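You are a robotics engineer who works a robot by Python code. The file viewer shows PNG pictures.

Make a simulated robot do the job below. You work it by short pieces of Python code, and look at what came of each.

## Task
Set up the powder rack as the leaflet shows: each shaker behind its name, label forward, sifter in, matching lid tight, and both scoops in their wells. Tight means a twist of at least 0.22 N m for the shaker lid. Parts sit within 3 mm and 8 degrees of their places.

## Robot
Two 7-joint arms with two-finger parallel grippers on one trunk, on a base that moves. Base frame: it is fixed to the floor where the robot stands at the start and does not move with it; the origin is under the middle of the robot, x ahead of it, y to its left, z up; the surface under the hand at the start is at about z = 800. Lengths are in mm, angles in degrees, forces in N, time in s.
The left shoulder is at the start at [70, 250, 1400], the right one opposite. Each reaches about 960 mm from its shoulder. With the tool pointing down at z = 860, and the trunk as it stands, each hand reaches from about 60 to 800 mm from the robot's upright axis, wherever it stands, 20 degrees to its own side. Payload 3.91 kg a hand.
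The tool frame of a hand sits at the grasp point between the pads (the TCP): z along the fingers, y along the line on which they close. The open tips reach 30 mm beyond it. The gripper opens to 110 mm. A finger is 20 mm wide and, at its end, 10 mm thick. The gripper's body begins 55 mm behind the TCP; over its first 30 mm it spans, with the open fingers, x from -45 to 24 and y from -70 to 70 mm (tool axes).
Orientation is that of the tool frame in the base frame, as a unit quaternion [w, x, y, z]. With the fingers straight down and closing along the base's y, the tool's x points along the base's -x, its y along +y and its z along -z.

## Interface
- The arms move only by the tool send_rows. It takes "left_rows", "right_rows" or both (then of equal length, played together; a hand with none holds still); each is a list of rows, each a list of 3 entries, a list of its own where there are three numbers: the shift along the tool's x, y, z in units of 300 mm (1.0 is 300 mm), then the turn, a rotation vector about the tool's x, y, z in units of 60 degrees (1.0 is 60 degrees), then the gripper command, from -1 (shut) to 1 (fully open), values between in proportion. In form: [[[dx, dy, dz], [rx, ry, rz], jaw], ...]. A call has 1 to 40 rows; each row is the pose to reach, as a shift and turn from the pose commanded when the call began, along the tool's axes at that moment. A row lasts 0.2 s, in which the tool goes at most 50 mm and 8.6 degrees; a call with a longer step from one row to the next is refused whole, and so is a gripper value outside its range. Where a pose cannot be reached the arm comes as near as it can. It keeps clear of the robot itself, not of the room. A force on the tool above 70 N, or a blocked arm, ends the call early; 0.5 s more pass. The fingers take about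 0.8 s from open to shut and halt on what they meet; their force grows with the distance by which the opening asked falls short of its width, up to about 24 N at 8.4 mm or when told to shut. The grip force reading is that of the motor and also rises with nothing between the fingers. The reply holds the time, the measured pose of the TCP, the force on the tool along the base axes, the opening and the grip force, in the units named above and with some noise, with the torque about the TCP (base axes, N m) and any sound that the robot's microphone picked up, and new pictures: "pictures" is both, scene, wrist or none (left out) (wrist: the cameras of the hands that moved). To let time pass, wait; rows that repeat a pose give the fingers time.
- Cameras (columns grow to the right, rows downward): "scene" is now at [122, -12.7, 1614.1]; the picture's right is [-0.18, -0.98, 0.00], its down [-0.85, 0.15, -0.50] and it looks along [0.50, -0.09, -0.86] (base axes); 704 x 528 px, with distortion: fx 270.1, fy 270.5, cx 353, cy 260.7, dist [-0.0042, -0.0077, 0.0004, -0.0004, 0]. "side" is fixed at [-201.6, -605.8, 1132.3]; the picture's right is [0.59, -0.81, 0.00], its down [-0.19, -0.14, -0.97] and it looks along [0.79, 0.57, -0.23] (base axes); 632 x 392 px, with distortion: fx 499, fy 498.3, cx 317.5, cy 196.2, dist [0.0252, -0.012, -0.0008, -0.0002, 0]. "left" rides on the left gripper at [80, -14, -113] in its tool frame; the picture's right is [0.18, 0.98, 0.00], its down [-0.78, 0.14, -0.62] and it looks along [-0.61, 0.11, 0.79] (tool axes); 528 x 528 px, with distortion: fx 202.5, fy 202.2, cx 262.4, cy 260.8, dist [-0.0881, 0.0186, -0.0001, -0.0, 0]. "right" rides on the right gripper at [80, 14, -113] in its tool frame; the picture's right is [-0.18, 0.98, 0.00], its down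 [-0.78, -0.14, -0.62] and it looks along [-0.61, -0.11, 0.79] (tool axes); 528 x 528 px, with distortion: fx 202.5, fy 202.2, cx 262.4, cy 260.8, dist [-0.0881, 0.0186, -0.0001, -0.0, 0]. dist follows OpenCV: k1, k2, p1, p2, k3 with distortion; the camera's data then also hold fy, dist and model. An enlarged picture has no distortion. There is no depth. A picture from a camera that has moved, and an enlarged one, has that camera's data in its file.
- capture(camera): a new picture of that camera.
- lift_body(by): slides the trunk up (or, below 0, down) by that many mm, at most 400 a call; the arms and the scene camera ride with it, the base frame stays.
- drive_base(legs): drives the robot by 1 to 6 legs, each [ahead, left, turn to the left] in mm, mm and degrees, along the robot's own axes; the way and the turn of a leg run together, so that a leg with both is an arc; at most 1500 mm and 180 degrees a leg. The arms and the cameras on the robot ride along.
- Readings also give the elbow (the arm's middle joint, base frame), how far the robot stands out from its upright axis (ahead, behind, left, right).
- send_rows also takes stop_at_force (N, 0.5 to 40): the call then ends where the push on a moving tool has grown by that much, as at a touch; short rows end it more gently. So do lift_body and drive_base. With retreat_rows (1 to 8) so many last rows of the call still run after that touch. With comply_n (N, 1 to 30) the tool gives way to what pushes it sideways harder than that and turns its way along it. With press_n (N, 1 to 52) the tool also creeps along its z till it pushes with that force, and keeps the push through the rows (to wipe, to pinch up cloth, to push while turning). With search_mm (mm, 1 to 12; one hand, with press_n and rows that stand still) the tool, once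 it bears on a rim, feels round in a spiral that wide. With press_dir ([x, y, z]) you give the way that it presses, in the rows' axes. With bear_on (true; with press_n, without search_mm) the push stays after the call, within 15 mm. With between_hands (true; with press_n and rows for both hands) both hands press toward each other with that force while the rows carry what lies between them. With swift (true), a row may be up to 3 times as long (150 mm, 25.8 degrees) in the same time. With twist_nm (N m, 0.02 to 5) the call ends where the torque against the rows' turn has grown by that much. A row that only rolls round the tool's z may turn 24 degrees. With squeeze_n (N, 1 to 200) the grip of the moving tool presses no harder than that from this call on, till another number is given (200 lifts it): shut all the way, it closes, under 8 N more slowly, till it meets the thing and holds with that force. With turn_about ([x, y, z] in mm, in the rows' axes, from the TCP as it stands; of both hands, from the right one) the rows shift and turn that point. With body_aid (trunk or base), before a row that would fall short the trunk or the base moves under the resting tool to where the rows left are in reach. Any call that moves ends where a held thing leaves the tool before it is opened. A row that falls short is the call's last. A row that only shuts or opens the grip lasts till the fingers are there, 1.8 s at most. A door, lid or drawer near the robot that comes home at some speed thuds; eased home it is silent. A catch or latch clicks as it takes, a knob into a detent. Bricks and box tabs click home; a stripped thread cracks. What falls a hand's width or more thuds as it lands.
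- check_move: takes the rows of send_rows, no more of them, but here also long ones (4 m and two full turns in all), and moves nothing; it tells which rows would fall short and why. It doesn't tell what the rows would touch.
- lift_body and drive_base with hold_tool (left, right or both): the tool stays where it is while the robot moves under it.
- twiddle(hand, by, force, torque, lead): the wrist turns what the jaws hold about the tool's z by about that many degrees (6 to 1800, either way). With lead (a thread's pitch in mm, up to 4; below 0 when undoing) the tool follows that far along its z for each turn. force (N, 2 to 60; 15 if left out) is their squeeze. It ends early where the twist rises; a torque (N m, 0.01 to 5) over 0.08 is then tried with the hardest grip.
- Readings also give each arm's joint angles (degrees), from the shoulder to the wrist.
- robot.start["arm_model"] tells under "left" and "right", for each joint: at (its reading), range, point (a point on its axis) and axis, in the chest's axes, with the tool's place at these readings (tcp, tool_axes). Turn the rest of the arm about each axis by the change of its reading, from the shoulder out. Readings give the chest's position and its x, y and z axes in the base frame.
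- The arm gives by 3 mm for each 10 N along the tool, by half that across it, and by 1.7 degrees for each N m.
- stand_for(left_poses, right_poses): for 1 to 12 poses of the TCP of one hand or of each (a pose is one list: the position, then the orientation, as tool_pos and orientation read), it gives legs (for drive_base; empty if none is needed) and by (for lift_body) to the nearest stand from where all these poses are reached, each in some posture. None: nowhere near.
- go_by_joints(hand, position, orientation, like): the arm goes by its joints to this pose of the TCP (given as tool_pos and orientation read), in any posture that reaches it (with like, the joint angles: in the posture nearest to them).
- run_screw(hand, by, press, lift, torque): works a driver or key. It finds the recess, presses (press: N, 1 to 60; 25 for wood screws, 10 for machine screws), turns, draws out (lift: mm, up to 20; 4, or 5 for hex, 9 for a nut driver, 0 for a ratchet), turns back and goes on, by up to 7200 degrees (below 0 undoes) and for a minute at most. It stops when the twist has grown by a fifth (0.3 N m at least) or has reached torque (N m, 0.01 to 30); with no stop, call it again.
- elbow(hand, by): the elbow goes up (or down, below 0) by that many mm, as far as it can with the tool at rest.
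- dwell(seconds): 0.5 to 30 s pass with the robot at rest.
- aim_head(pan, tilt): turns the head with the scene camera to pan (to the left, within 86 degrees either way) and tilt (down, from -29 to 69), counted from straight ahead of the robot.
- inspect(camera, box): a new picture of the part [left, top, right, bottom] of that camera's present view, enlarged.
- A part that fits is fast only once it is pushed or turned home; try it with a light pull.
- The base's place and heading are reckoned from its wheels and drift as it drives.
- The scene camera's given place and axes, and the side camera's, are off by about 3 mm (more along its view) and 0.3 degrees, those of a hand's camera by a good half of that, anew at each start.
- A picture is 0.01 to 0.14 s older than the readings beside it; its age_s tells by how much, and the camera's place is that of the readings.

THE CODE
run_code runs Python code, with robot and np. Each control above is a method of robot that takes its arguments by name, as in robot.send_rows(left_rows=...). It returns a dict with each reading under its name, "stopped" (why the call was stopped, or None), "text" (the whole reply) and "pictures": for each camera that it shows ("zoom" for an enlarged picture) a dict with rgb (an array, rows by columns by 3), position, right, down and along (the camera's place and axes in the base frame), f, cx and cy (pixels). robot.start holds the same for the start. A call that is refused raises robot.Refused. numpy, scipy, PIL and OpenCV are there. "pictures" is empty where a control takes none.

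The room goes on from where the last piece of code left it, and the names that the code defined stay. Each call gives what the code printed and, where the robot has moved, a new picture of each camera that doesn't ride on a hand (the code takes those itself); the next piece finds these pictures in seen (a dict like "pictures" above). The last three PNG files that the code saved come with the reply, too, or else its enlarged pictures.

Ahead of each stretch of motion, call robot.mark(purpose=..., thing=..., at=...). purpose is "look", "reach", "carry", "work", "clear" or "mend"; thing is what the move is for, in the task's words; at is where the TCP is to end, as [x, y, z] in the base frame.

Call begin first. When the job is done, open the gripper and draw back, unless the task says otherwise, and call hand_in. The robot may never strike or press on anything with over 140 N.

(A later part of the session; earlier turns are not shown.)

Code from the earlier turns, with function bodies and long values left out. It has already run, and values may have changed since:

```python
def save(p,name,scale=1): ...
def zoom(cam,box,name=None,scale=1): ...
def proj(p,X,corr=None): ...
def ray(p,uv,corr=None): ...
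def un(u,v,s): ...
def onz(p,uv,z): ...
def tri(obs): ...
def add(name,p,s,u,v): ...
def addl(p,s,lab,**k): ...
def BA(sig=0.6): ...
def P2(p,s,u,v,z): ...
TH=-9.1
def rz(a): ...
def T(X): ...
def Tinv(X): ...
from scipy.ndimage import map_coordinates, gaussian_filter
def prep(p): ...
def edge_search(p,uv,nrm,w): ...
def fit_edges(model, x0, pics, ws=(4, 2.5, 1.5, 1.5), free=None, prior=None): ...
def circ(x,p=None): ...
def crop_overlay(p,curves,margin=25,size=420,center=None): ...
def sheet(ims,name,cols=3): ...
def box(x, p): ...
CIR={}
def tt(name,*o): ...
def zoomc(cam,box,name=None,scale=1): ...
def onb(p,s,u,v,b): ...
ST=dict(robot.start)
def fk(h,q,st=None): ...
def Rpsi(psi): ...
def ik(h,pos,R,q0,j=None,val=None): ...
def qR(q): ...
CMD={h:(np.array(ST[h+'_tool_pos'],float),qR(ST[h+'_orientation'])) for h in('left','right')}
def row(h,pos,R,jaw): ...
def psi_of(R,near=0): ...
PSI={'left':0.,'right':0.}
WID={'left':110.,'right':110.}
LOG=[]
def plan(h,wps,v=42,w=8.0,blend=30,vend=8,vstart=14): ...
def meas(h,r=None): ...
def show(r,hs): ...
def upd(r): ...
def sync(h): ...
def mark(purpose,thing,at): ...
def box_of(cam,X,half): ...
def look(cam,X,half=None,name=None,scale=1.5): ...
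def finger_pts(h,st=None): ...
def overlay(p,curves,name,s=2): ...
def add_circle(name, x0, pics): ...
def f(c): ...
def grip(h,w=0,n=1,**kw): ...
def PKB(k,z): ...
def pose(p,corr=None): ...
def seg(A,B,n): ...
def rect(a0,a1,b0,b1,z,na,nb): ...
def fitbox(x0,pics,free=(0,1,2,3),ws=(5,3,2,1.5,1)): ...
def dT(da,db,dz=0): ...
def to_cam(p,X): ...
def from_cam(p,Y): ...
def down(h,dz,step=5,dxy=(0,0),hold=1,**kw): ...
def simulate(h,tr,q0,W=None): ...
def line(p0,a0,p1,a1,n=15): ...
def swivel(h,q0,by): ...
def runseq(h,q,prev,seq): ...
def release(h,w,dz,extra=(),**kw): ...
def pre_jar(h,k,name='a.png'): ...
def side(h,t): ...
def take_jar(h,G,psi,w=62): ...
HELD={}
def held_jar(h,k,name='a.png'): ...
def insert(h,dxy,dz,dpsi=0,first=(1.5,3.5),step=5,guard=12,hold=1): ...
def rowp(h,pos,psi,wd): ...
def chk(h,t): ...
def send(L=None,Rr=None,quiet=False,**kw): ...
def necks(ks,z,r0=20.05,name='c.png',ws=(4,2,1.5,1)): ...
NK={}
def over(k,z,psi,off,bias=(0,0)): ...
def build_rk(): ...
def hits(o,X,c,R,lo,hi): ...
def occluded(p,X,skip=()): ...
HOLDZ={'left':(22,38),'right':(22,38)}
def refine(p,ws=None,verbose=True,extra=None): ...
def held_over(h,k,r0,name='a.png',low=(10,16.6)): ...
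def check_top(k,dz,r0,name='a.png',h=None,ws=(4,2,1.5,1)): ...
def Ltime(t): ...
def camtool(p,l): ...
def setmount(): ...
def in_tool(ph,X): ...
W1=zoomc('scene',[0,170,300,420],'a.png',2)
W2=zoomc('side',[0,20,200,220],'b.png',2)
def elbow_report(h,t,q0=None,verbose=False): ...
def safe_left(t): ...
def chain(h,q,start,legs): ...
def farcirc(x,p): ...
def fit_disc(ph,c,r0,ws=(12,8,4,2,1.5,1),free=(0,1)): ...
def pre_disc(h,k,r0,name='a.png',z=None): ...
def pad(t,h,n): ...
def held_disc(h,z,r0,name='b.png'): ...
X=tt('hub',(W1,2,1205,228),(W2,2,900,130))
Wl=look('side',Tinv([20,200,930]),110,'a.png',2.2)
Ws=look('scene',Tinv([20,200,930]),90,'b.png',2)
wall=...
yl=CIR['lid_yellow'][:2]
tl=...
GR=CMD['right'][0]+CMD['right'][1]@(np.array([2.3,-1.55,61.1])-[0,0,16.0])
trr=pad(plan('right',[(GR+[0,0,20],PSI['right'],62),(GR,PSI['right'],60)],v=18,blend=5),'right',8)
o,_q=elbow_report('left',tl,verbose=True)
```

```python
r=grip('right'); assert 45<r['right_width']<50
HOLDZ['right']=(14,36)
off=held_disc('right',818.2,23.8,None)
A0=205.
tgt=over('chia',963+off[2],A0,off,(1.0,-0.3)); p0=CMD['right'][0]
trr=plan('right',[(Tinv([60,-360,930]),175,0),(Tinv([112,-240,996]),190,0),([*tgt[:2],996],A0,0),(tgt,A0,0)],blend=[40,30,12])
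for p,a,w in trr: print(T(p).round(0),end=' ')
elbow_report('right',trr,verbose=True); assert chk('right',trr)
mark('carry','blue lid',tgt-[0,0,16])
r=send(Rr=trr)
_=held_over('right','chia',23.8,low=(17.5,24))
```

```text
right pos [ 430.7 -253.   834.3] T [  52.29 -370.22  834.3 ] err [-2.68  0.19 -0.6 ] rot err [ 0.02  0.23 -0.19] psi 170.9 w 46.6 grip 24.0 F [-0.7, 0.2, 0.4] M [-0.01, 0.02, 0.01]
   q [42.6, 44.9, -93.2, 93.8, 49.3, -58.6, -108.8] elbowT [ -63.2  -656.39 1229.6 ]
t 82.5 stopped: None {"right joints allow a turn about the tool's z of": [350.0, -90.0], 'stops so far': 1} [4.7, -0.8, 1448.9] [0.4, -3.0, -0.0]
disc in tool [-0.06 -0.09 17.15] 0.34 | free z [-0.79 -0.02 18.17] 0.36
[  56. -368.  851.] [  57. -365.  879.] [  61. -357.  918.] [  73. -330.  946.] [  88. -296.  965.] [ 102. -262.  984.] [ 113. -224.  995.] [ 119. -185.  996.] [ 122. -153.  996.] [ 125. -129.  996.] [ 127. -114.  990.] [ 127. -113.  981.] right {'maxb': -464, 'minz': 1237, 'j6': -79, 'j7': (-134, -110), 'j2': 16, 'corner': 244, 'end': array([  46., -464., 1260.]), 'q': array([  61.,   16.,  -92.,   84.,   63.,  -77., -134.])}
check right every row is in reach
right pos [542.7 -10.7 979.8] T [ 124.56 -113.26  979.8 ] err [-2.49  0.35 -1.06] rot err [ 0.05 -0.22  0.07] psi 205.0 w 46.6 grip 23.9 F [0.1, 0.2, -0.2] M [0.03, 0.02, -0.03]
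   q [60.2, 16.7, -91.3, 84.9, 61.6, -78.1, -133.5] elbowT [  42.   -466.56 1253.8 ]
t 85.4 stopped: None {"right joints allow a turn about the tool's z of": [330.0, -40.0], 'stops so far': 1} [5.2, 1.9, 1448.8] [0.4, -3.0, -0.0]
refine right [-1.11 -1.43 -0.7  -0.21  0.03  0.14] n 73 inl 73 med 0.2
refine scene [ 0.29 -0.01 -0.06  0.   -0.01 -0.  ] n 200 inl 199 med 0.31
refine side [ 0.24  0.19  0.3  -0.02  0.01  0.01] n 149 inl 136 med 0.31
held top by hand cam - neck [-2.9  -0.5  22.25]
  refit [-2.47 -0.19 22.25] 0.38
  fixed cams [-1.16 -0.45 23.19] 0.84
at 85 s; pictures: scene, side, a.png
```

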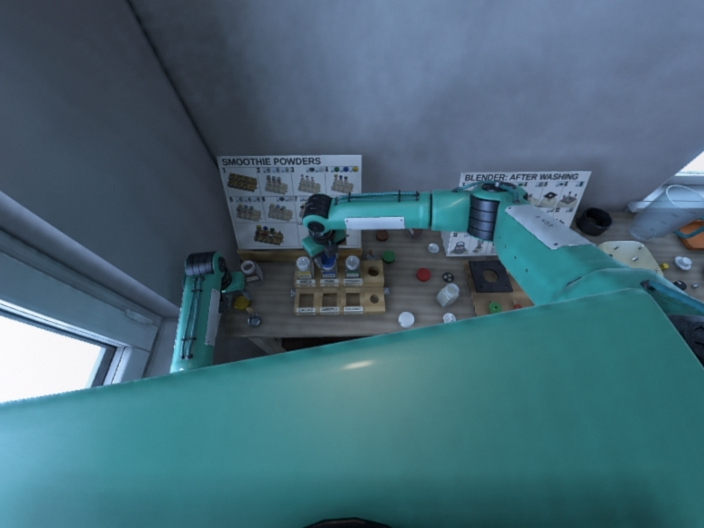

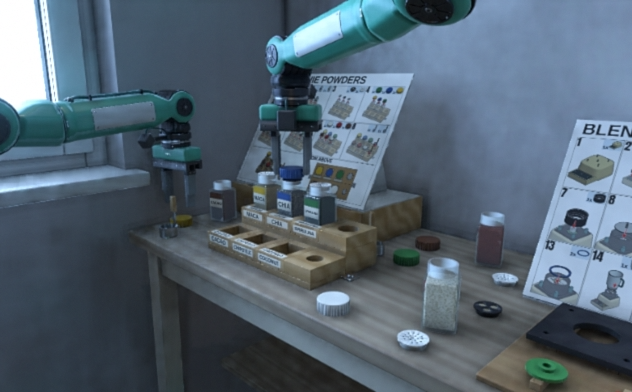

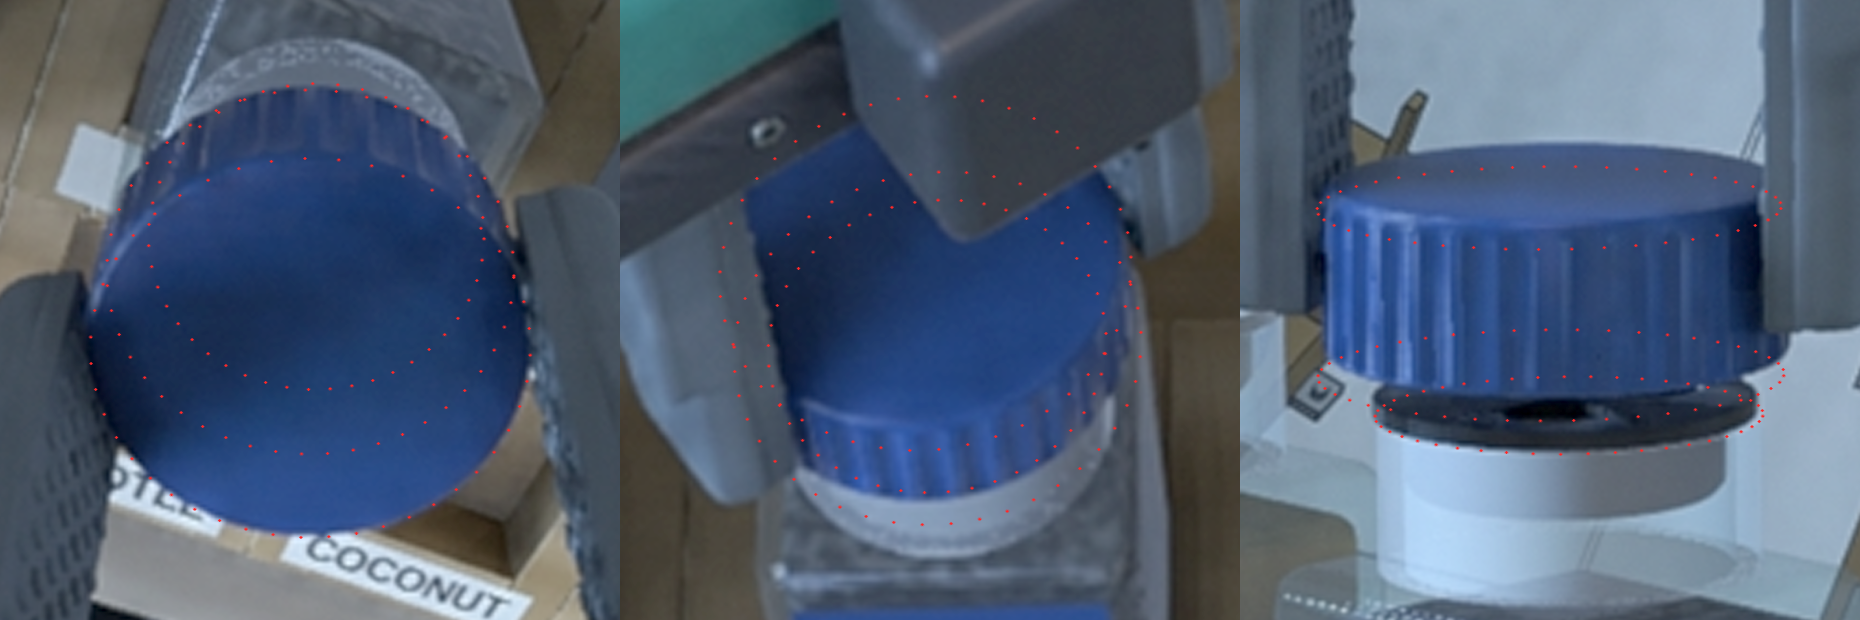

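```python
def hand_occl(p,X):
    o,_=pose(p); m=np.zeros(len(X),bool)
    for h in ('left','right'):
        c,R=meas(h); w=ST[h+'_width']/2
        for lo,hi in (([-12,w+1.5,-55],[12,w+17,31.5]),([-12,-w-17,-55],[12,-w-1.5,31.5]),([-27,-62,-135],[27,62,-52]),([-48,-24,-110],[-20,24,-55])): m|=hits(o,X,c,R,lo,hi)
        if p['cam']!=h: m|=hits(o,X,c,R,[62,-40,-140],[105,40,-92])
    return m
def cyl_model(H,r_top,r_side,near_top=True):
    cache={}
    def model(x,p):
        o,_=pose(p)
        if id(p) not in cache: cache[id(p)]=[np.arctan2(x[1]-o[1],x[0]-o[0]),None]
        a0=cache[id(p)][0]; P=[];Tn=[]
        def arc(lo,hi,r,z,n):
            an=a0+np.radians(np.linspace(lo,hi,n)); c,s=np.cos(an),np.sin(an); P.append(np.stack([x[0]+r*c,x[1]+r*s,z+0*c],1)); Tn.append(np.stack([-s,c,0*c],1))
        arc(-80,80,r_top,x[2],40); arc(100,260,r_side,x[2]-H,40)
        if near_top: arc(105,255,r_top,x[2],20)
        d=np.hypot(x[0]-o[0],x[1]-o[1])
        if H>5 and d>r_side*2:
            da=np.pi/2+np.arcsin(r_side/d)
            for s_ in (-1,1):
                an=a0+s_*da; zz=np.linspace(x[2]-2,x[2]-H+1,12); P.append(np.stack([x[0]+r_side*np.cos(an)+0*zz,x[1]+r_side*np.sin(an)+0*zz,zz],1)); Tn.append(np.tile([0,0,1.],(12,1)))
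        P=np.concatenate(P); Tn=np.concatenate(Tn)
        if cache[id(p)][1] is None: cache[id(p)][1]=~hand_occl(p,P)
        k=cache[id(p)][1]; return P[k],Tn[k]
    return model
def score(model,x,pics):
    s=0
    for p in pics:
        X,Tn=model(x,p)
        if len(X)<3: continue
        uv=proj(p,X); d=proj(p,X+0.05*Tn)-uv; d/=np.linalg.norm(d,axis=1)[:,None]; n=np.stack([-d[:,1],d[:,0]],1); g=prep(p)
        A=uv+n; B=uv-n
        D=np.linalg.norm(np.stack([map_coordinates(g[...,i],[A[:,1],A[:,0]],order=1)-map_coordinates(g[...,i],[B[:,1],B[:,0]],order=1) for i in range(3)],-1),axis=-1)
        s+=np.minimum(D,0.12).sum()
    return s
def fit_cyl(n0,pics,H=17.5,r_top=23.8,r_side=24.0,span=3):
    model=cyl_model(H,r_top,r_side); model(n0,pics[0])
    best=max((np.array(n0)+[dx,dy,dz] for dx in np.arange(-span,span+.1,1) for dy in np.arange(-span,span+.1,1) for dz in np.arange(-span,span+.1,0.75)),key=lambda x:score(model,x,pics))
    ok=[p for p in pics if len(model(best,p)[0])>5]
    x,m=fit_edges(model,best,ok,ws=(2,1.5,1)); return x,m,model
def lid_over(h,k,name='a.png',pics=None):
    c=np.r_[NK[k][:2],NK[k][2]+5]
    ph,ps,pd=pics or (refine(look(h,c+[0,0,-25],130)),refine(look('scene',c-[0,0,25],44)),refine(look('side',c-[0,0,25],36)))
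    n0=from_cam(ph,HELD[h][0]); print('by hand cam alone',T(n0)-T(NK[k]))
    x,m,model=fit_cyl(n0,[ps,pd]); print('fixed cams',T(x)-T(NK[k]),round(m,2),[len(model(x,p)[0]) for p in (ps,pd)])
    xa,m,model=fit_cyl(x,[ph,ps,pd],span=1); print('all cams',T(xa)-T(NK[k]),round(m,2))
    xh,m=fit_edges(cyl_model(17.5,23.8,24),xa,[ph],ws=(2,1.5,1),free=[0,1]); print('hand cam at that height',T(xh)-T(NK[k]),round(m,2),'in tool',in_tool(ph,xh))
    sheet([crop_overlay(q,[model(xa,q)[0][::2],circ([*NK[k],20.05])[0][::3]],25,620) for q in (ph,ps,pd)],name)
    return ph,ps,pd,xa
res=lid_over('right','chia',pics=_[:3])
```

```text
by hand cam alone [-2.9  -0.5  22.25]
fixed cams [-0.69  0.33 24.3 ] 0.42 [60, 112]
all cams [-0.96  0.15 24.41] 0.59
hand cam at that height [-1.75  0.37 24.41] 0.56 in tool [ 0.87 -0.11 15.69]
at 85 s; pictures: a.png
```

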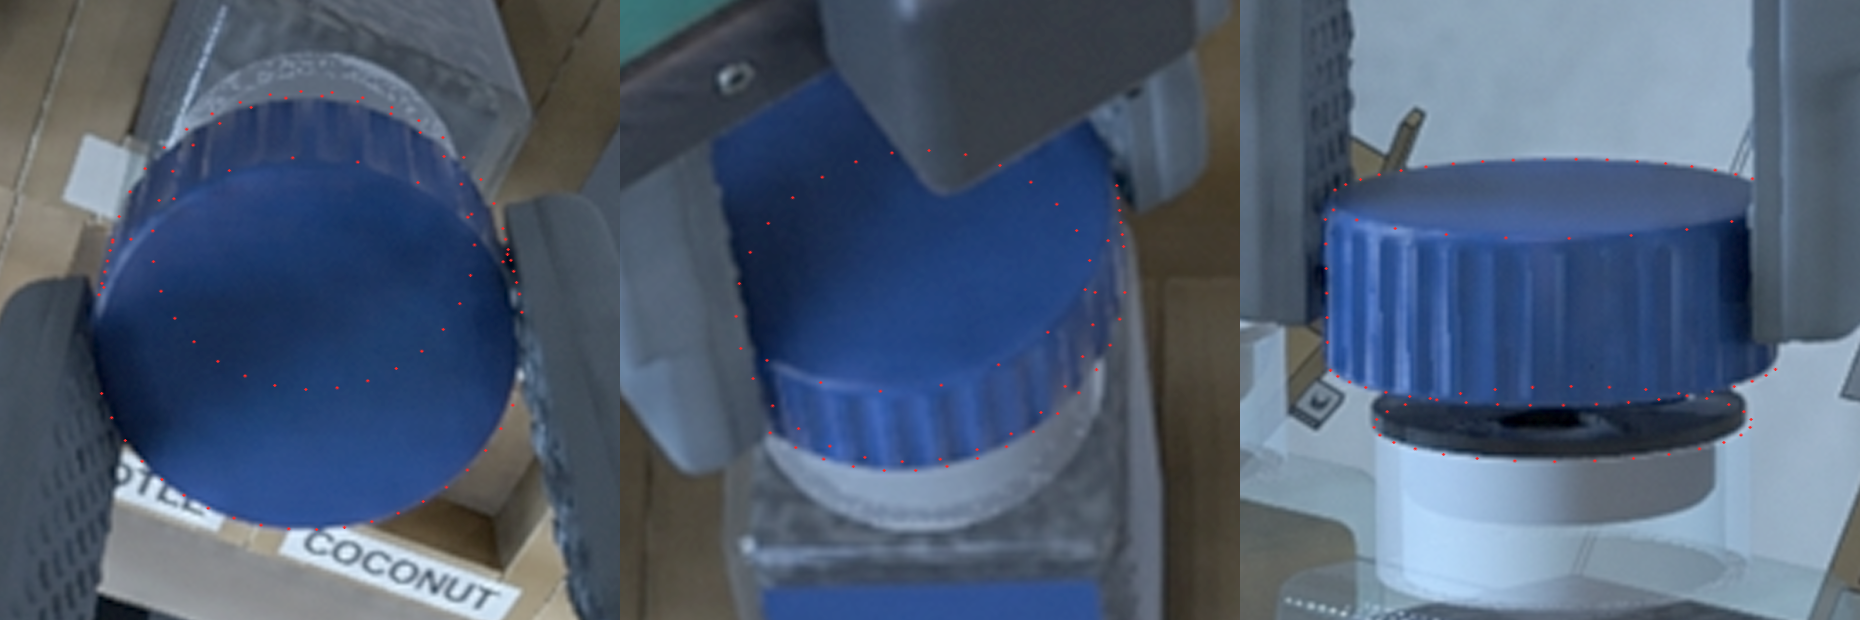

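```python
HELD['right']=(to_cam(res[0],res[3]),)+HELD['right'][1:]
cmd_before=CMD['right'][0].copy()
r=insert('right',(0.8,-0.2),20.5,first=(1.5,4.0),step=2.5,guard=5,hold=1)
res=lid_over('right','chia')
```

```text
right pos [544.2  -9.9 974.6] T [ 125.91 -112.23  974.6 ] err [-1.75  1.47 14.24] rot err [ 0.02 -0.11  0.07] psi 205.0 w 46.6 grip 23.8 F [-0.2, 0.3, -0.6] M [0.0, -0.03, -0.04]
   q [60.4, 16.4, -92.3, 84.1, 61.9, -77.0, -133.5] elbowT [  43.15 -461.11 1259.1 ]
t 86.9 stopped: stopped in row 5 (right hand): the force on the tool changed by as much as was asked; the commanded pose now lies on the row's line, as far along as the tool got {"right joints allow a turn about the tool's z of": [330.0, -40.0], 'stops so far': 1} [5.5, 0.3, 1450.5] [0.4, -3.0, -0.0]
refine right [-1.14 -0.7  -0.2  -0.14  0.05  0.2 ] n 65 inl 63 med 0.3
refine scene [ 0.3  -0.06 -0.07  0.   -0.01 -0.  ] n 192 inl 187 med 0.31
refine side [ 0.24  0.2   0.31 -0.02  0.01  0.01] n 149 inl 135 med 0.31
by hand cam alone [ 0.12  0.9  20.46]
fixed cams [-0.07  1.21 19.21] 0.47 [60, 108]
all cams [-0.88  0.88 19.36] 0.53
hand cam at that height [-1.04  0.88 19.36] 0.46 in tool [ 0.42 -0.13 16.79]
at 87 s; pictures: scene, side, a.png
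```

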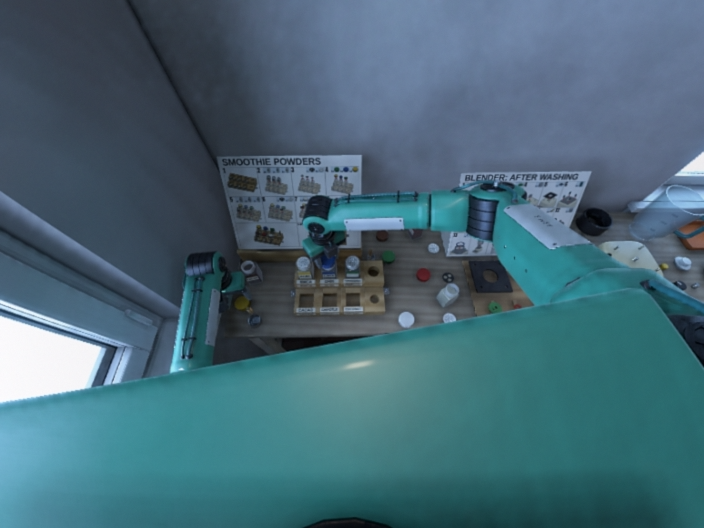

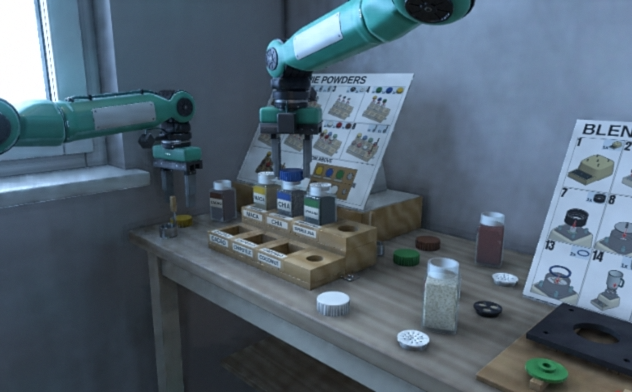

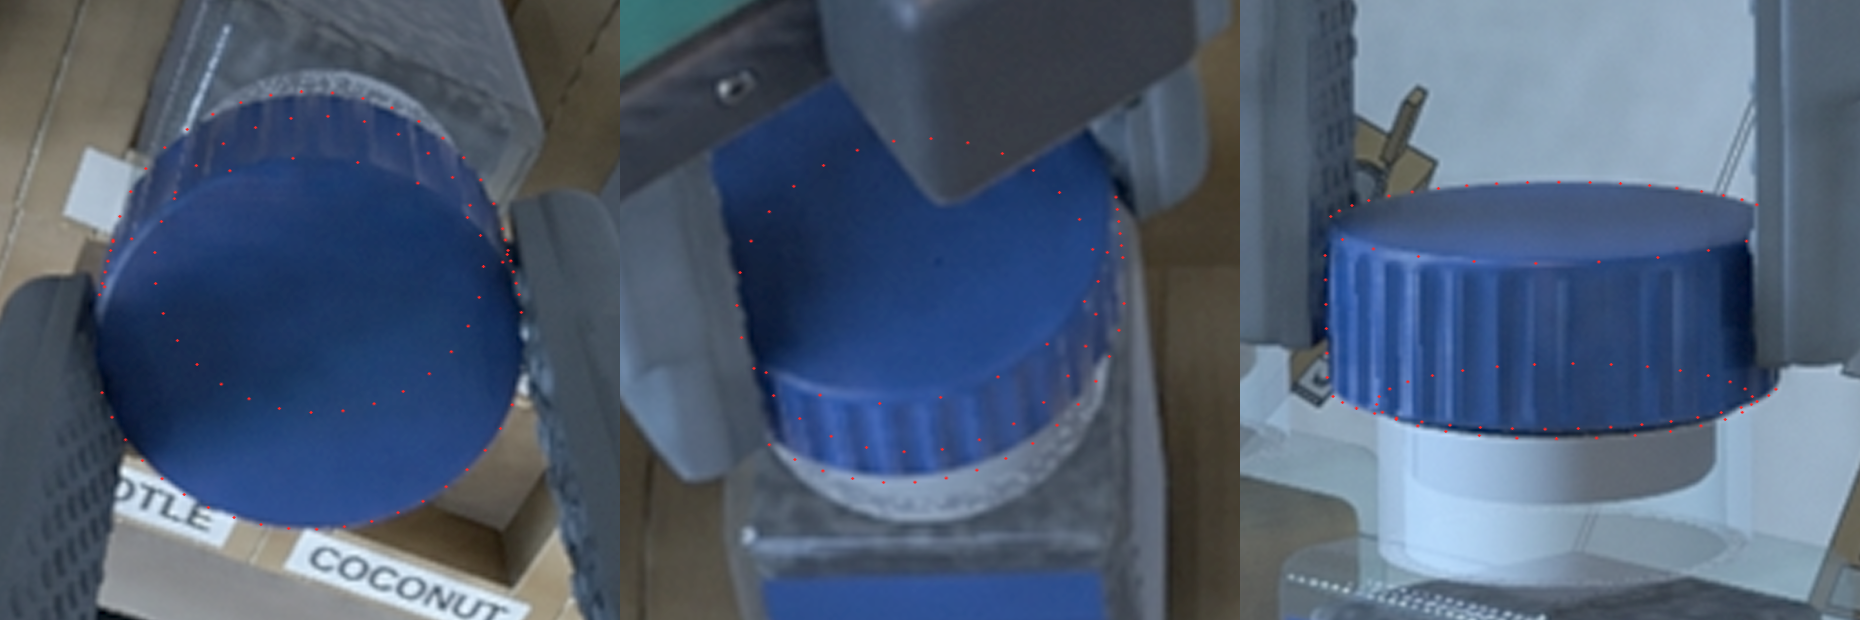

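```python
pm=meas('right')[0]; CMD['right']=(np.r_[(cmd_before+dT(0.8,-0.2))[:2],pm[2]+1.0],Rpsi(A0)); PSI['right']=A0
p1=CMD['right'][0]+dT(0.35,-0.9,0.5)
r=send(Rr=[(p1,A0,0)])
r=send(Rr=[(p1,A0,0)]*3,press_n=6,search_mm=2)
print(r['text'][-500:])
res=lid_over('right','chia')
```

```text
right pos [544.2 -11.  975.9] T [ 126.09 -113.31  975.9 ] err [-1.95  1.31 -0.2 ] rot err [ 0.02 -0.11  0.07] psi 205.0 w 46.6 grip 23.8 F [-0.3, 0.0, 0.8] M [-0.01, 0.02, 0.0]
   q [60.5, 16.6, -92.2, 84.3, 62.0, -77.1, -133.6] elbowT [  46.26 -464.05 1259.3 ]
t 87.4 stopped: None {"right joints allow a turn about the tool's z of": [330.0, -40.0], 'stops so far': 1} [5.4, 0.2, 1450.6] [0.4, -3.0, -0.0]
right pos [546.5  -9.1 965.9] T [ 128.06 -111.07  965.9 ] err [  0.35   3.21 -10.2 ] rot err [-0.27  0.17 -0.76] psi 205.0 w 46.6 grip 24.0 F [-2.1, -1.1, 5.6] M [0.02, 0.1, 0.05]
   q [59.2, 15.9, -91.5, 82.3, 61.4, -77.1, -134.2] elbowT [  38.74 -462.02 1251.3 ]
t 105.1 stopped: None {"right joints allow a turn about the tool's z of": [330.0, -40.0], 'the right tool went since the first touch': [0.5, 1.0, 0.0], 'stops so far': 1} [4.5, 1.2, 1450.0] [0.3, -3.0, -0.0]
t angles: [59.2, 15.9, -91.5, 82.3, 61.4, -77.1, -134.2]
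right_elbow: [402.8, -341.5, 1251.3]
right joints allow a turn about the tool's z of: [330.0, -40.0]
the right tool went since the first touch: [0.5, 1.0, 0.0]
trunk travel left (down, up): [-886.0, 54.0]
robot x, y, heading: [0.3, -3.0, -0.0]
stands out: [650.0, 290.0, 376.0, 409.0]
chest position: [4.5, 1.2, 1450.0]
chest axes: [[1.0, 0.0, -0.0028], [0.0, 1.0, -0.0004], [0.0028, 0.0004, 1.0]]
head pan, tilt: [-10.3, 59.5]
stops so far: 1
refine right [-1.87 -1.6  -0.16 -0.26  0.09  0.58] n 66 inl 64 med 0.36
refine scene [ 0.23 -0.12 -0.01 -0.   -0.   -0.01] n 203 inl 192 med 0.34
refine side [ 0.25  0.19  0.31 -0.02  0.01  0.01] n 149 inl 135 med 0.31
by hand cam alone [ 0.88  0.44 10.53]
fixed cams [ 1.11  0.71 10.42] 0.48 [62, 108]
all cams [ 0.16  0.62 10.5 ] 0.53
hand cam at that height [ 0.08  0.68 10.5 ] 0.54 in tool [ 0.86 -0.13 15.72]
at 105 s; pictures: scene, side, a.png
```

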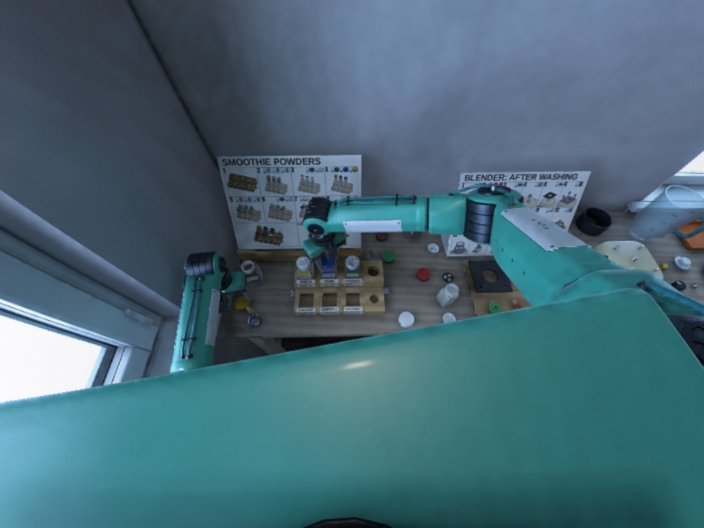

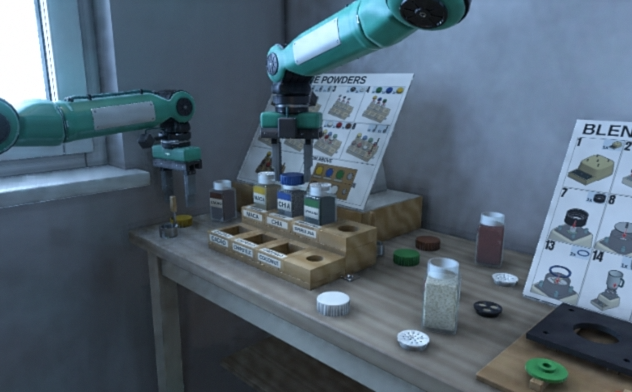

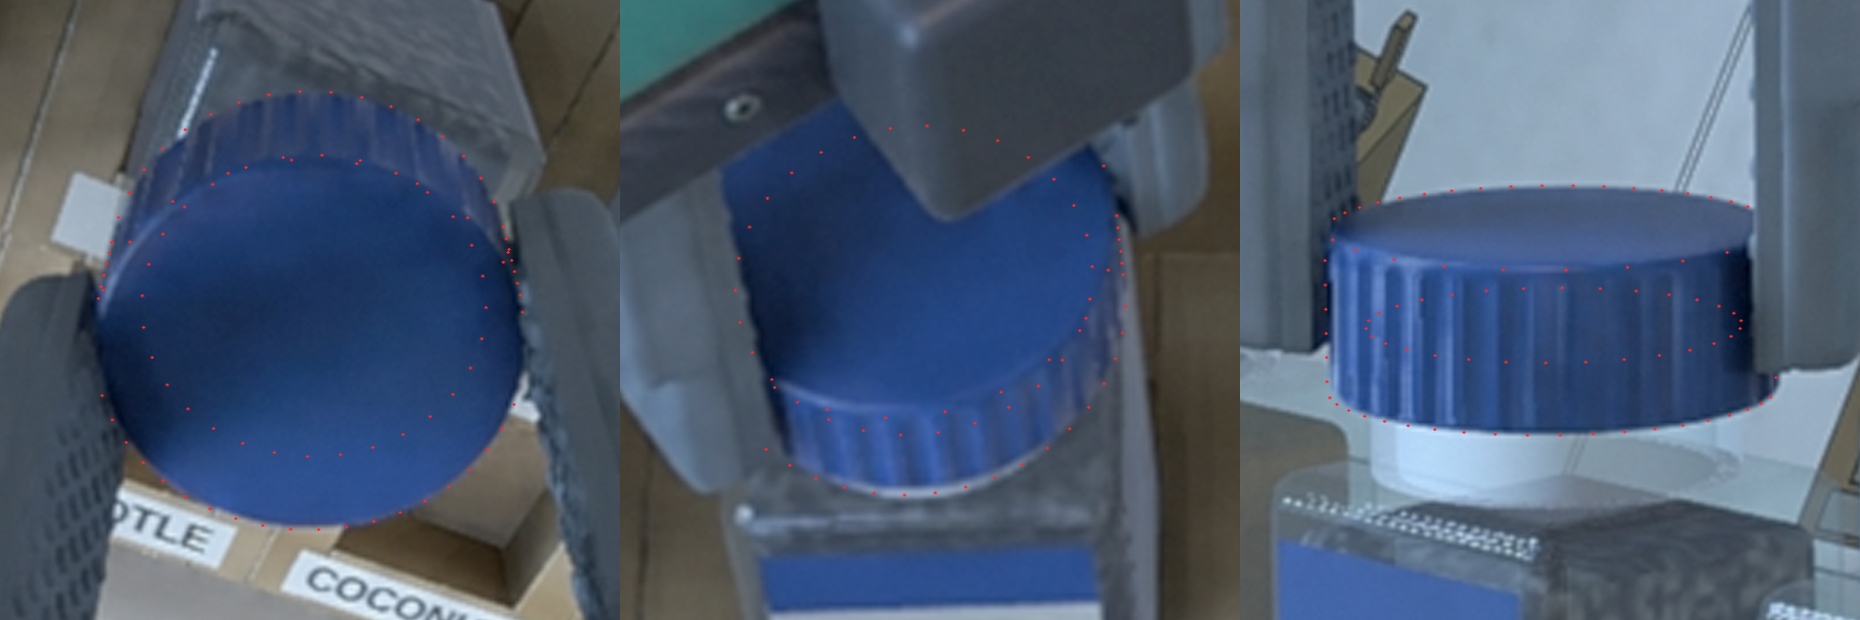

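```python
def roll(h,angs,jaw=-1,dz=None,**kw):
    rows=[[[0,0,0 if dz is None else float(dz[i])/300],[0,0,float(a)/60],float(jaw if np.isscalar(jaw) else jaw[i])] for i,a in enumerate(angs)]
    r=robot.send_rows(**{h+'_rows':rows},**kw); upd(r); a0=PSI[h]
    PSI[h]=psi_of(meas(h)[1],a0-(angs[-1] if not r['stopped'] else angs[-1]/2)); 
    j7=r[h+'_joint angles'][6]; j7_0=LOG[-2][h+'_joint angles'][6]; est=a0+(j7-j7_0)*(1.15 if h=='left' else -1.15); PSI[h]=psi_of(meas(h)[1],est)
    CMD[h]=(meas(h)[0],Rpsi(PSI[h])); WID[h]=(rows[-1][2]+1)*55
    show(r,[h]); print('turned',round(a0-PSI[h],1)); return r
def ramp(total,step,ease=(0.4,0.75)):
    n=max(1,int(np.ceil(abs(total)/step-sum(ease)*2+2*len(ease)))); w=np.ones(n)
    for i,e in enumerate(ease):
        if n>2*len(ease): w[i]=e; w[-1-i]=e
    return list(np.cumsum(w)/w.sum()*total)
angs=ramp(300,16); print(np.round(angs))
mark('work','blue lid',meas('right')[0]-[0,0,3])
r=roll('right',angs,press_n=5,twist_nm=0.25)
res=lid_over('right','chia')
```

```text
[  6.  18.  33.  49.  65.  80.  96. 111. 127. 142. 158. 173. 189. 204. 220. 235. 251. 267. 282. 294. 300.]
right pos [544.9 -10.2 962.2] T [ 126.65 -112.41  962.2 ] err [0. 0. 0.] rot err [-0.16  0.01 -0.  ] psi -94.8 w 46.6 grip 23.5 F [0.0, -2.2, 4.3] M [-0.08, -0.04, 0.01]
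   q [21.0, -6.6, -29.0, 82.1, 4.7, -103.5, 125.2] elbowT [-154.66 -341.49 1087.3 ]
t 109.7 stopped: None {"right joints allow a turn about the tool's z of": [10.0, -340.0], 'stops so far': 1} [4.0, 2.3, 1449.7] [0.4, -3.0, -0.0]
turned 299.8
refine right [-0.18 -1.39 -0.38 -0.01  0.02  1.51] n 178 inl 176 med 0.32
refine scene [ 0.06 -0.08  0.27 -0.01 -0.    0.  ] n 175 inl 170 med 0.31
refine side [ 0.25  0.19  0.32 -0.02  0.01  0.01] n 149 inl 137 med 0.33
by hand cam alone [1.09 0.27 7.78]
fixed cams [0.75 1.04 8.14] 0.42 [9, 89]
all cams [0.42 0.16 8.35] 0.62
hand cam at that height [ 0.48 -0.03  8.35] 0.52 in tool [ 1.16 -0.12 15.13]
at 110 s; pictures: scene, side, a.png
```

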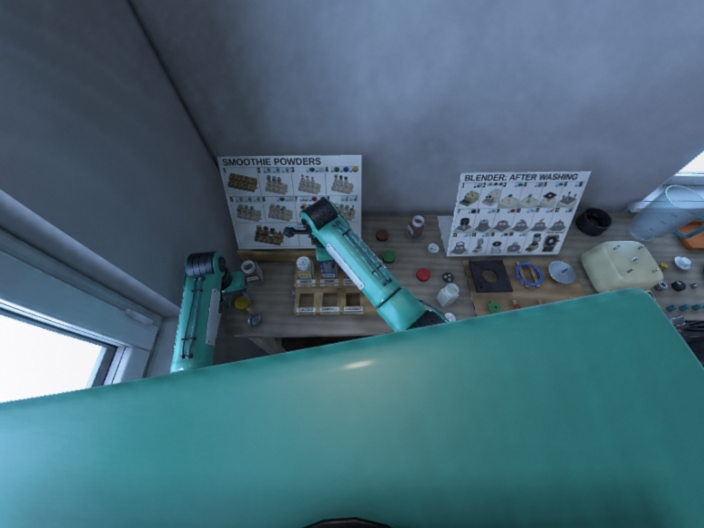

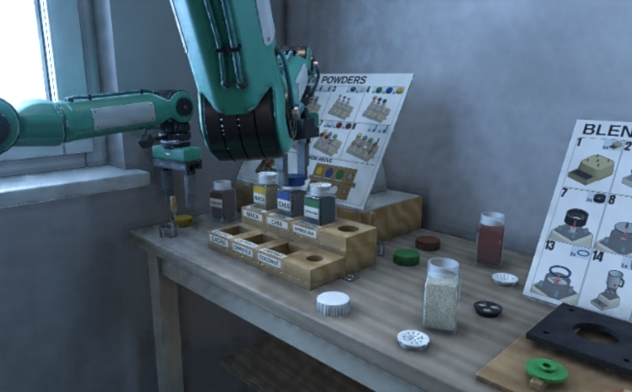

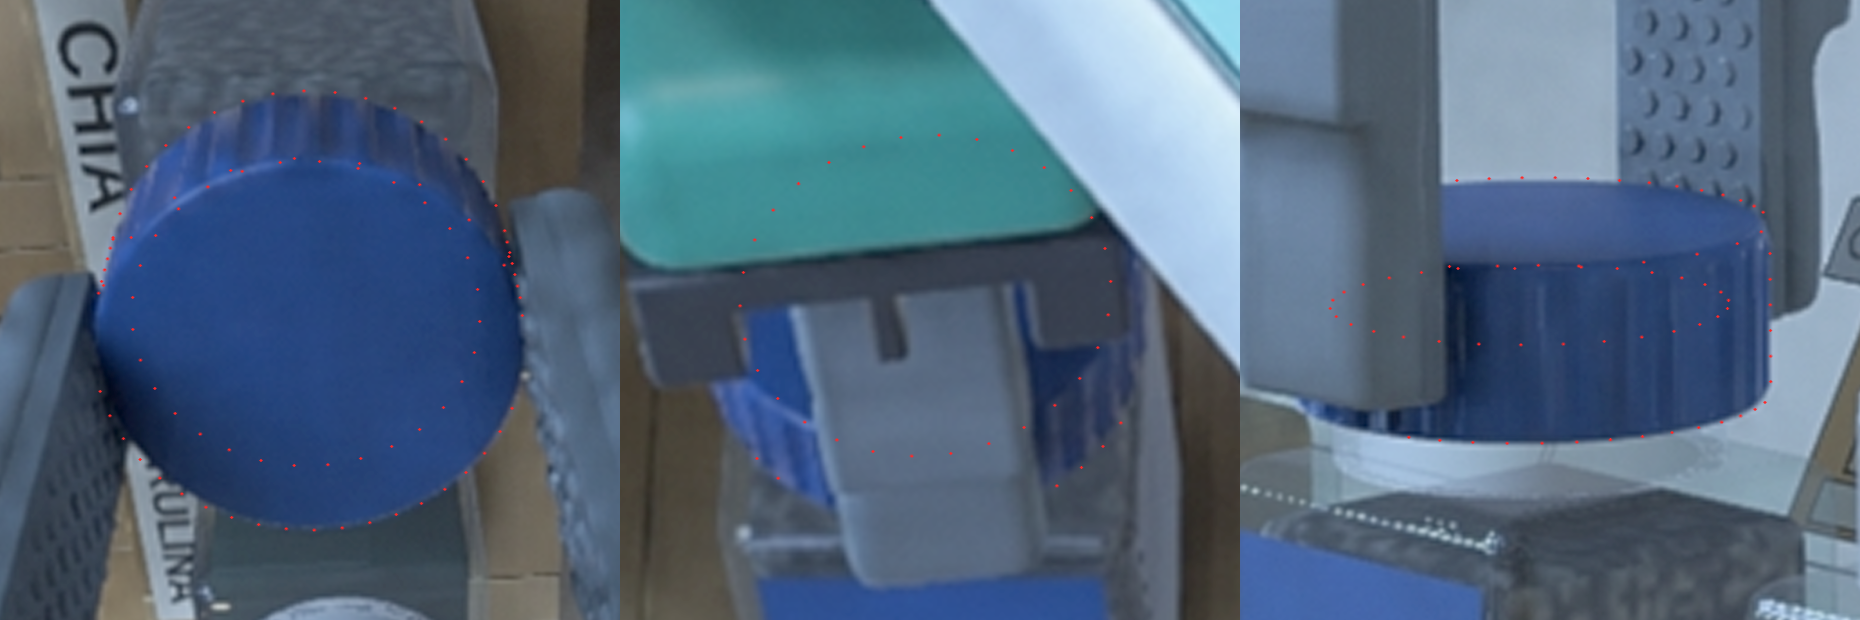

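```python
def regrip(h,back,up=1.3,w=57):
    jw=w/55-1; angs=[0]+[-a for a in ramp(back,23,ease=(0.55,))]; jaws=[jw]*len(angs)+[-1]; angs.append(angs[-1])
    dz=[-up]*len(angs)
    r=roll(h,angs,jaws,dz=dz); assert not r['stopped'] and 45<r[h+'_width']<49
    return r
r=regrip('right',300)
r=roll('right',ramp(300,13),press_n=5,twist_nm=0.25)
res=lid_over('right','chia')
```

```text
right pos [545.5  -9.7 962.6] T [ 127.17 -111.83  962.6 ] err [0. 0. 0.] rot err [-0.14  0.09 -0.  ] psi 205.2 w 46.6 grip 24.0 F [0.4, 0.6, 0.1] M [0.01, 0.0, -0.01]
   q [57.3, 16.0, -89.2, 82.2, 59.3, -78.1, -135.8] elbowT [  35.61 -460.19 1242.1 ]
t 114.4 stopped: None {"right joints allow a turn about the tool's z of": [310.0, -40.0], 'stops so far': 1} [5.5, 2.2, 1450.6] [0.4, -3.0, -0.0]
turned -300.0
right pos [545.5 -11.5 960.1] T [ 127.45 -113.6   960.1 ] err [0. 0. 0.] rot err [-0.08 -0.08 -0.  ] psi -94.9 w 46.6 grip 24.1 F [-1.9, 0.6, 4.3] M [0.02, 0.11, 0.06]
   q [19.5, -9.3, -25.5, 81.6, 0.3, -103.0, 121.8] elbowT [-168.99 -328.49 1087.1 ]
t 120.0 stopped: None {"right joints allow a turn about the tool's z of": [0.0, -340.0], 'stops so far': 1} [2.7, 1.9, 1450.7] [0.4, -3.0, -0.0]
turned 300.1
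refine right [-0.45 -1.5  -0.76  0.12 -0.14  0.07] n 182 inl 179 med 0.32
refine scene [ 0.12 -0.04  0.21 -0.   -0.01  0.  ] n 160 inl 157 med 0.3
refine side [ 0.24  0.17  0.3  -0.02  0.01  0.01] n 149 inl 135 med 0.34
by hand cam alone [1.46 0.44 4.87]
fixed cams [1.5  0.16 5.4 ] 0.34 [10, 91]
all cams [ 0.81 -0.72  5.62] 0.42
hand cam at that height [ 0.83 -0.78  5.62] 0.4 in tool [ 0.23 -0.21 14.95]
at 120 s; pictures: scene, side, a.png
```

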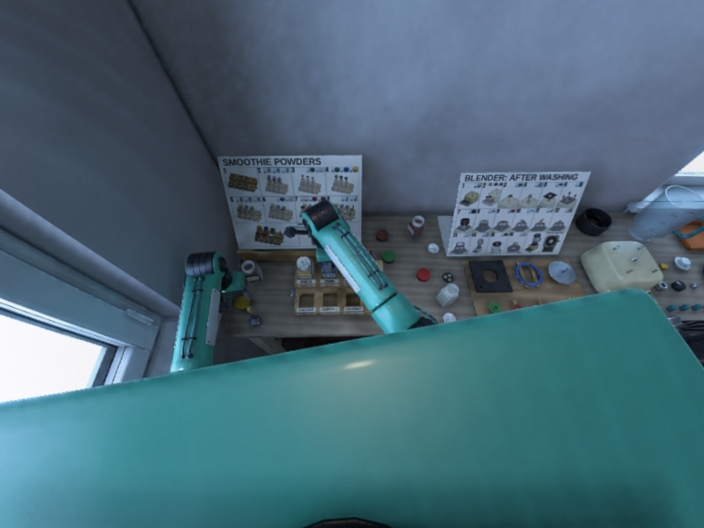

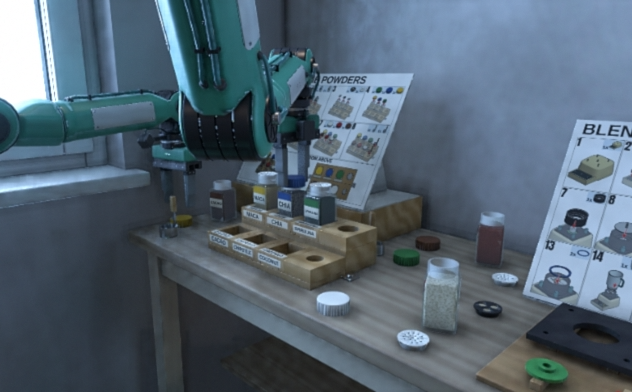

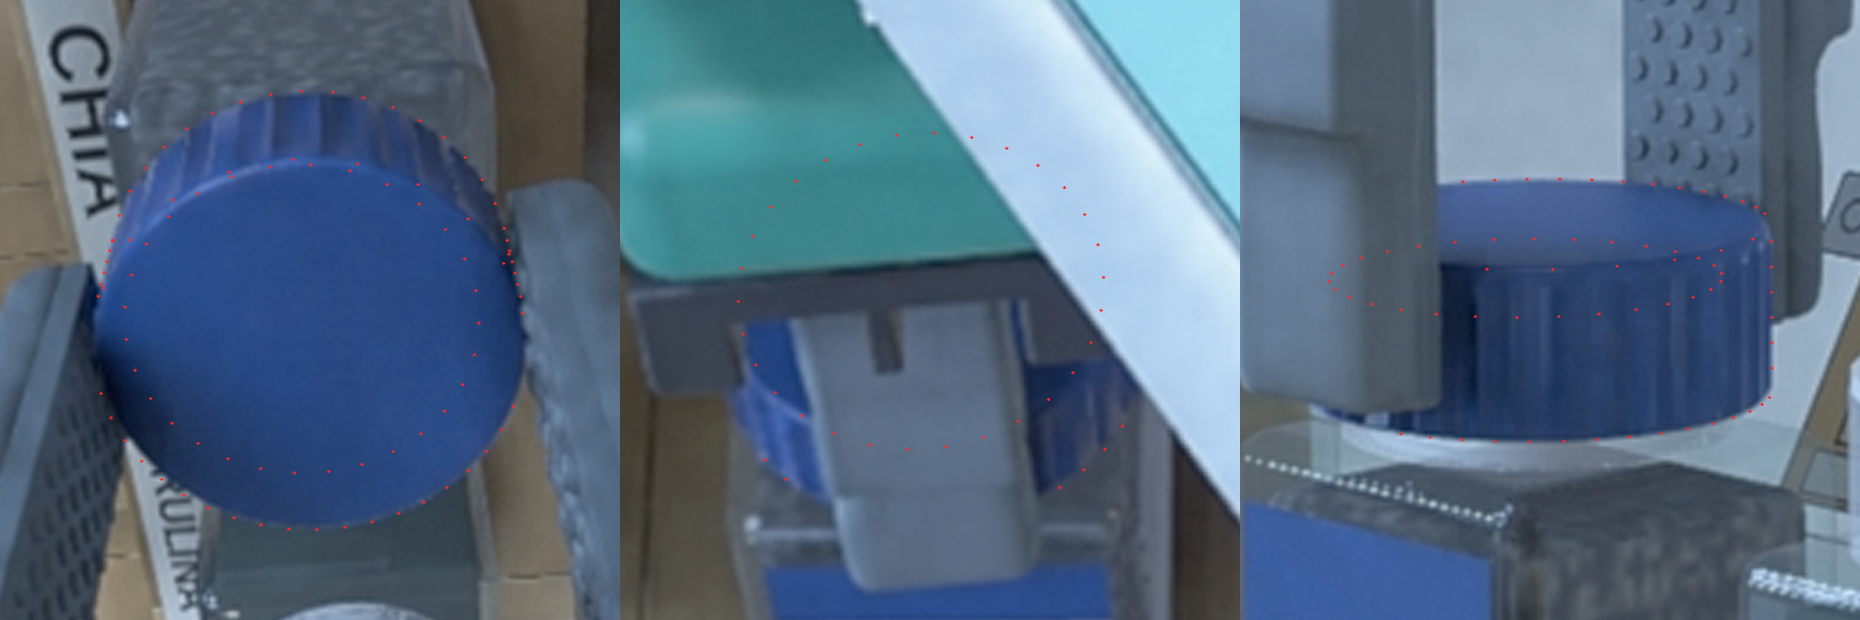

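```python
def roll(h,angs,jaw=-1,shift=(0,0,0),**kw):
    sh=list(map(float,CMD[h][1].T@np.asarray(shift,float)/300))
    rows=[[sh,[0,0,float(a)/60],float(jaw if np.isscalar(jaw) else jaw[i])] for i,a in enumerate(angs)]
    r=robot.send_rows(**{h+'_rows':rows},**kw); upd(r); a0=PSI[h]
    j7=r[h+'_joint angles'][6]; j7_0=LOG[-2][h+'_joint angles'][6]; est=a0+(j7-j7_0)*(1.15 if h=='left' else -1.15); PSI[h]=psi_of(meas(h)[1],est)
    CMD[h]=(meas(h)[0],Rpsi(PSI[h])); WID[h]=(rows[-1][2]+1)*55
    show(r,[h]); print('turned',round(a0-PSI[h],1)); return r
def regrip(h,back,up=1.5,w=57,dxy=(0,0)):
    jw=w/55-1; angs=[0]+[-a for a in ramp(back,23,ease=(0.55,))]; jaws=[jw]*len(angs)+[-1]; angs.append(angs[-1])
    r=roll(h,angs,jaws,shift=dT(*dxy,up)); assert not r['stopped'] and 45<r[h+'_width']<49
    return r
r=regrip('right',220,up=2.0,dxy=(-0.9,0))
angs=list(np.cumsum([5,9,10,10,10,10,8]+[5]*31)); print(angs[-1],len(angs))
r=roll('right',angs,press_n=5,twist_nm=0.25)
print(r['text'][-600:])
res=lid_over('right','chia')
```

```text
right pos [545.  -11.6 959.9] T [ 126.97 -113.78  959.9 ] err [0. 0. 0.] rot err [-0.2   0.11  0.  ] psi 125.2 w 46.5 grip 24.1 F [0.5, 0.5, -0.3] M [0.02, -0.04, 0.02]
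   q [46.5, 14.5, -73.7, 82.0, 48.1, -87.0, -62.7] elbowT [  -9.12 -459.76 1185.1 ]
t 123.7 stopped: None {"right joints allow a turn about the tool's z of": [220.0, -120.0], 'stops so far': 1} [5.2, 1.1, 1450.7] [0.4, -3.0, -0.0]
turned -220.2
217 38
right pos [544.5 -10.1 958.9] T [ 126.24 -112.38  958.9 ] err [0. 0. 0.] rot err [0.23 0.11 0.  ] psi -4.6 w 46.5 grip 23.8 F [0.3, -0.5, 0.2] M [0.01, -0.02, 0.04]
   q [28.7, 4.0, -45.3, 81.9, 23.1, -99.5, 49.1] elbowT [ -98.53 -406.12 1107.3 ]
t 129.2 stopped: stopped in row 22 (right hand): the torque grew by the amount asked; the commanded pose is now the measured one {"right joints allow a turn about the tool's z of": [80.0, -250.0], 'stops so far': 1} [5.1, 1.2, 1450.6] [0.4, -3.0, -0.0]
turned 129.8
dth: 46.5
right_grip_force: 23.8
right_joint angles: [28.7, 4.0, -45.3, 81.9, 23.1, -99.5, 49.1]
right_elbow: [276.1, -264.6, 1107.3]
right joints allow a turn about the tool's z of: [80.0, -250.0]
trunk travel left (down, up): [-886.0, 54.0]
robot x, y, heading: [0.4, -3.0, -0.0]
stands out: [601.0, 290.0, 376.0, 342.0]
chest position: [5.1, 1.2, 1450.6]
chest axes: [[1.0, -0.0001, -0.0033], [0.0001, 1.0, -0.0006], [0.0033, 0.0006, 1.0]]
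head pan, tilt: [-10.3, 59.5]
stops so far: 1
stopped in row 22 (right hand): the torque grew by the amount asked; the commanded pose is now the measured one
refine right [ 0.65 -1.6  -0.01  0.03  0.13  0.01] n 180 inl 168 med 0.37
refine scene [ 0.17 -0.06 -0.06  0.    0.   -0.  ] n 201 inl 197 med 0.31
refine side [ 0.25  0.18  0.32 -0.02  0.01  0.01] n 149 inl 137 med 0.31
by hand cam alone [-0.49  0.38  3.11]
fixed cams [5.74 5.88 2.93] 0.21 [0, 92]
all cams [4.62 4.56 3.3 ] 0.38
hand cam at that height [4.66 4.53 3.3 ] 0.75 in tool [-4.06  4.24 15.49]
at 129 s; pictures: scene, side, a.png
```

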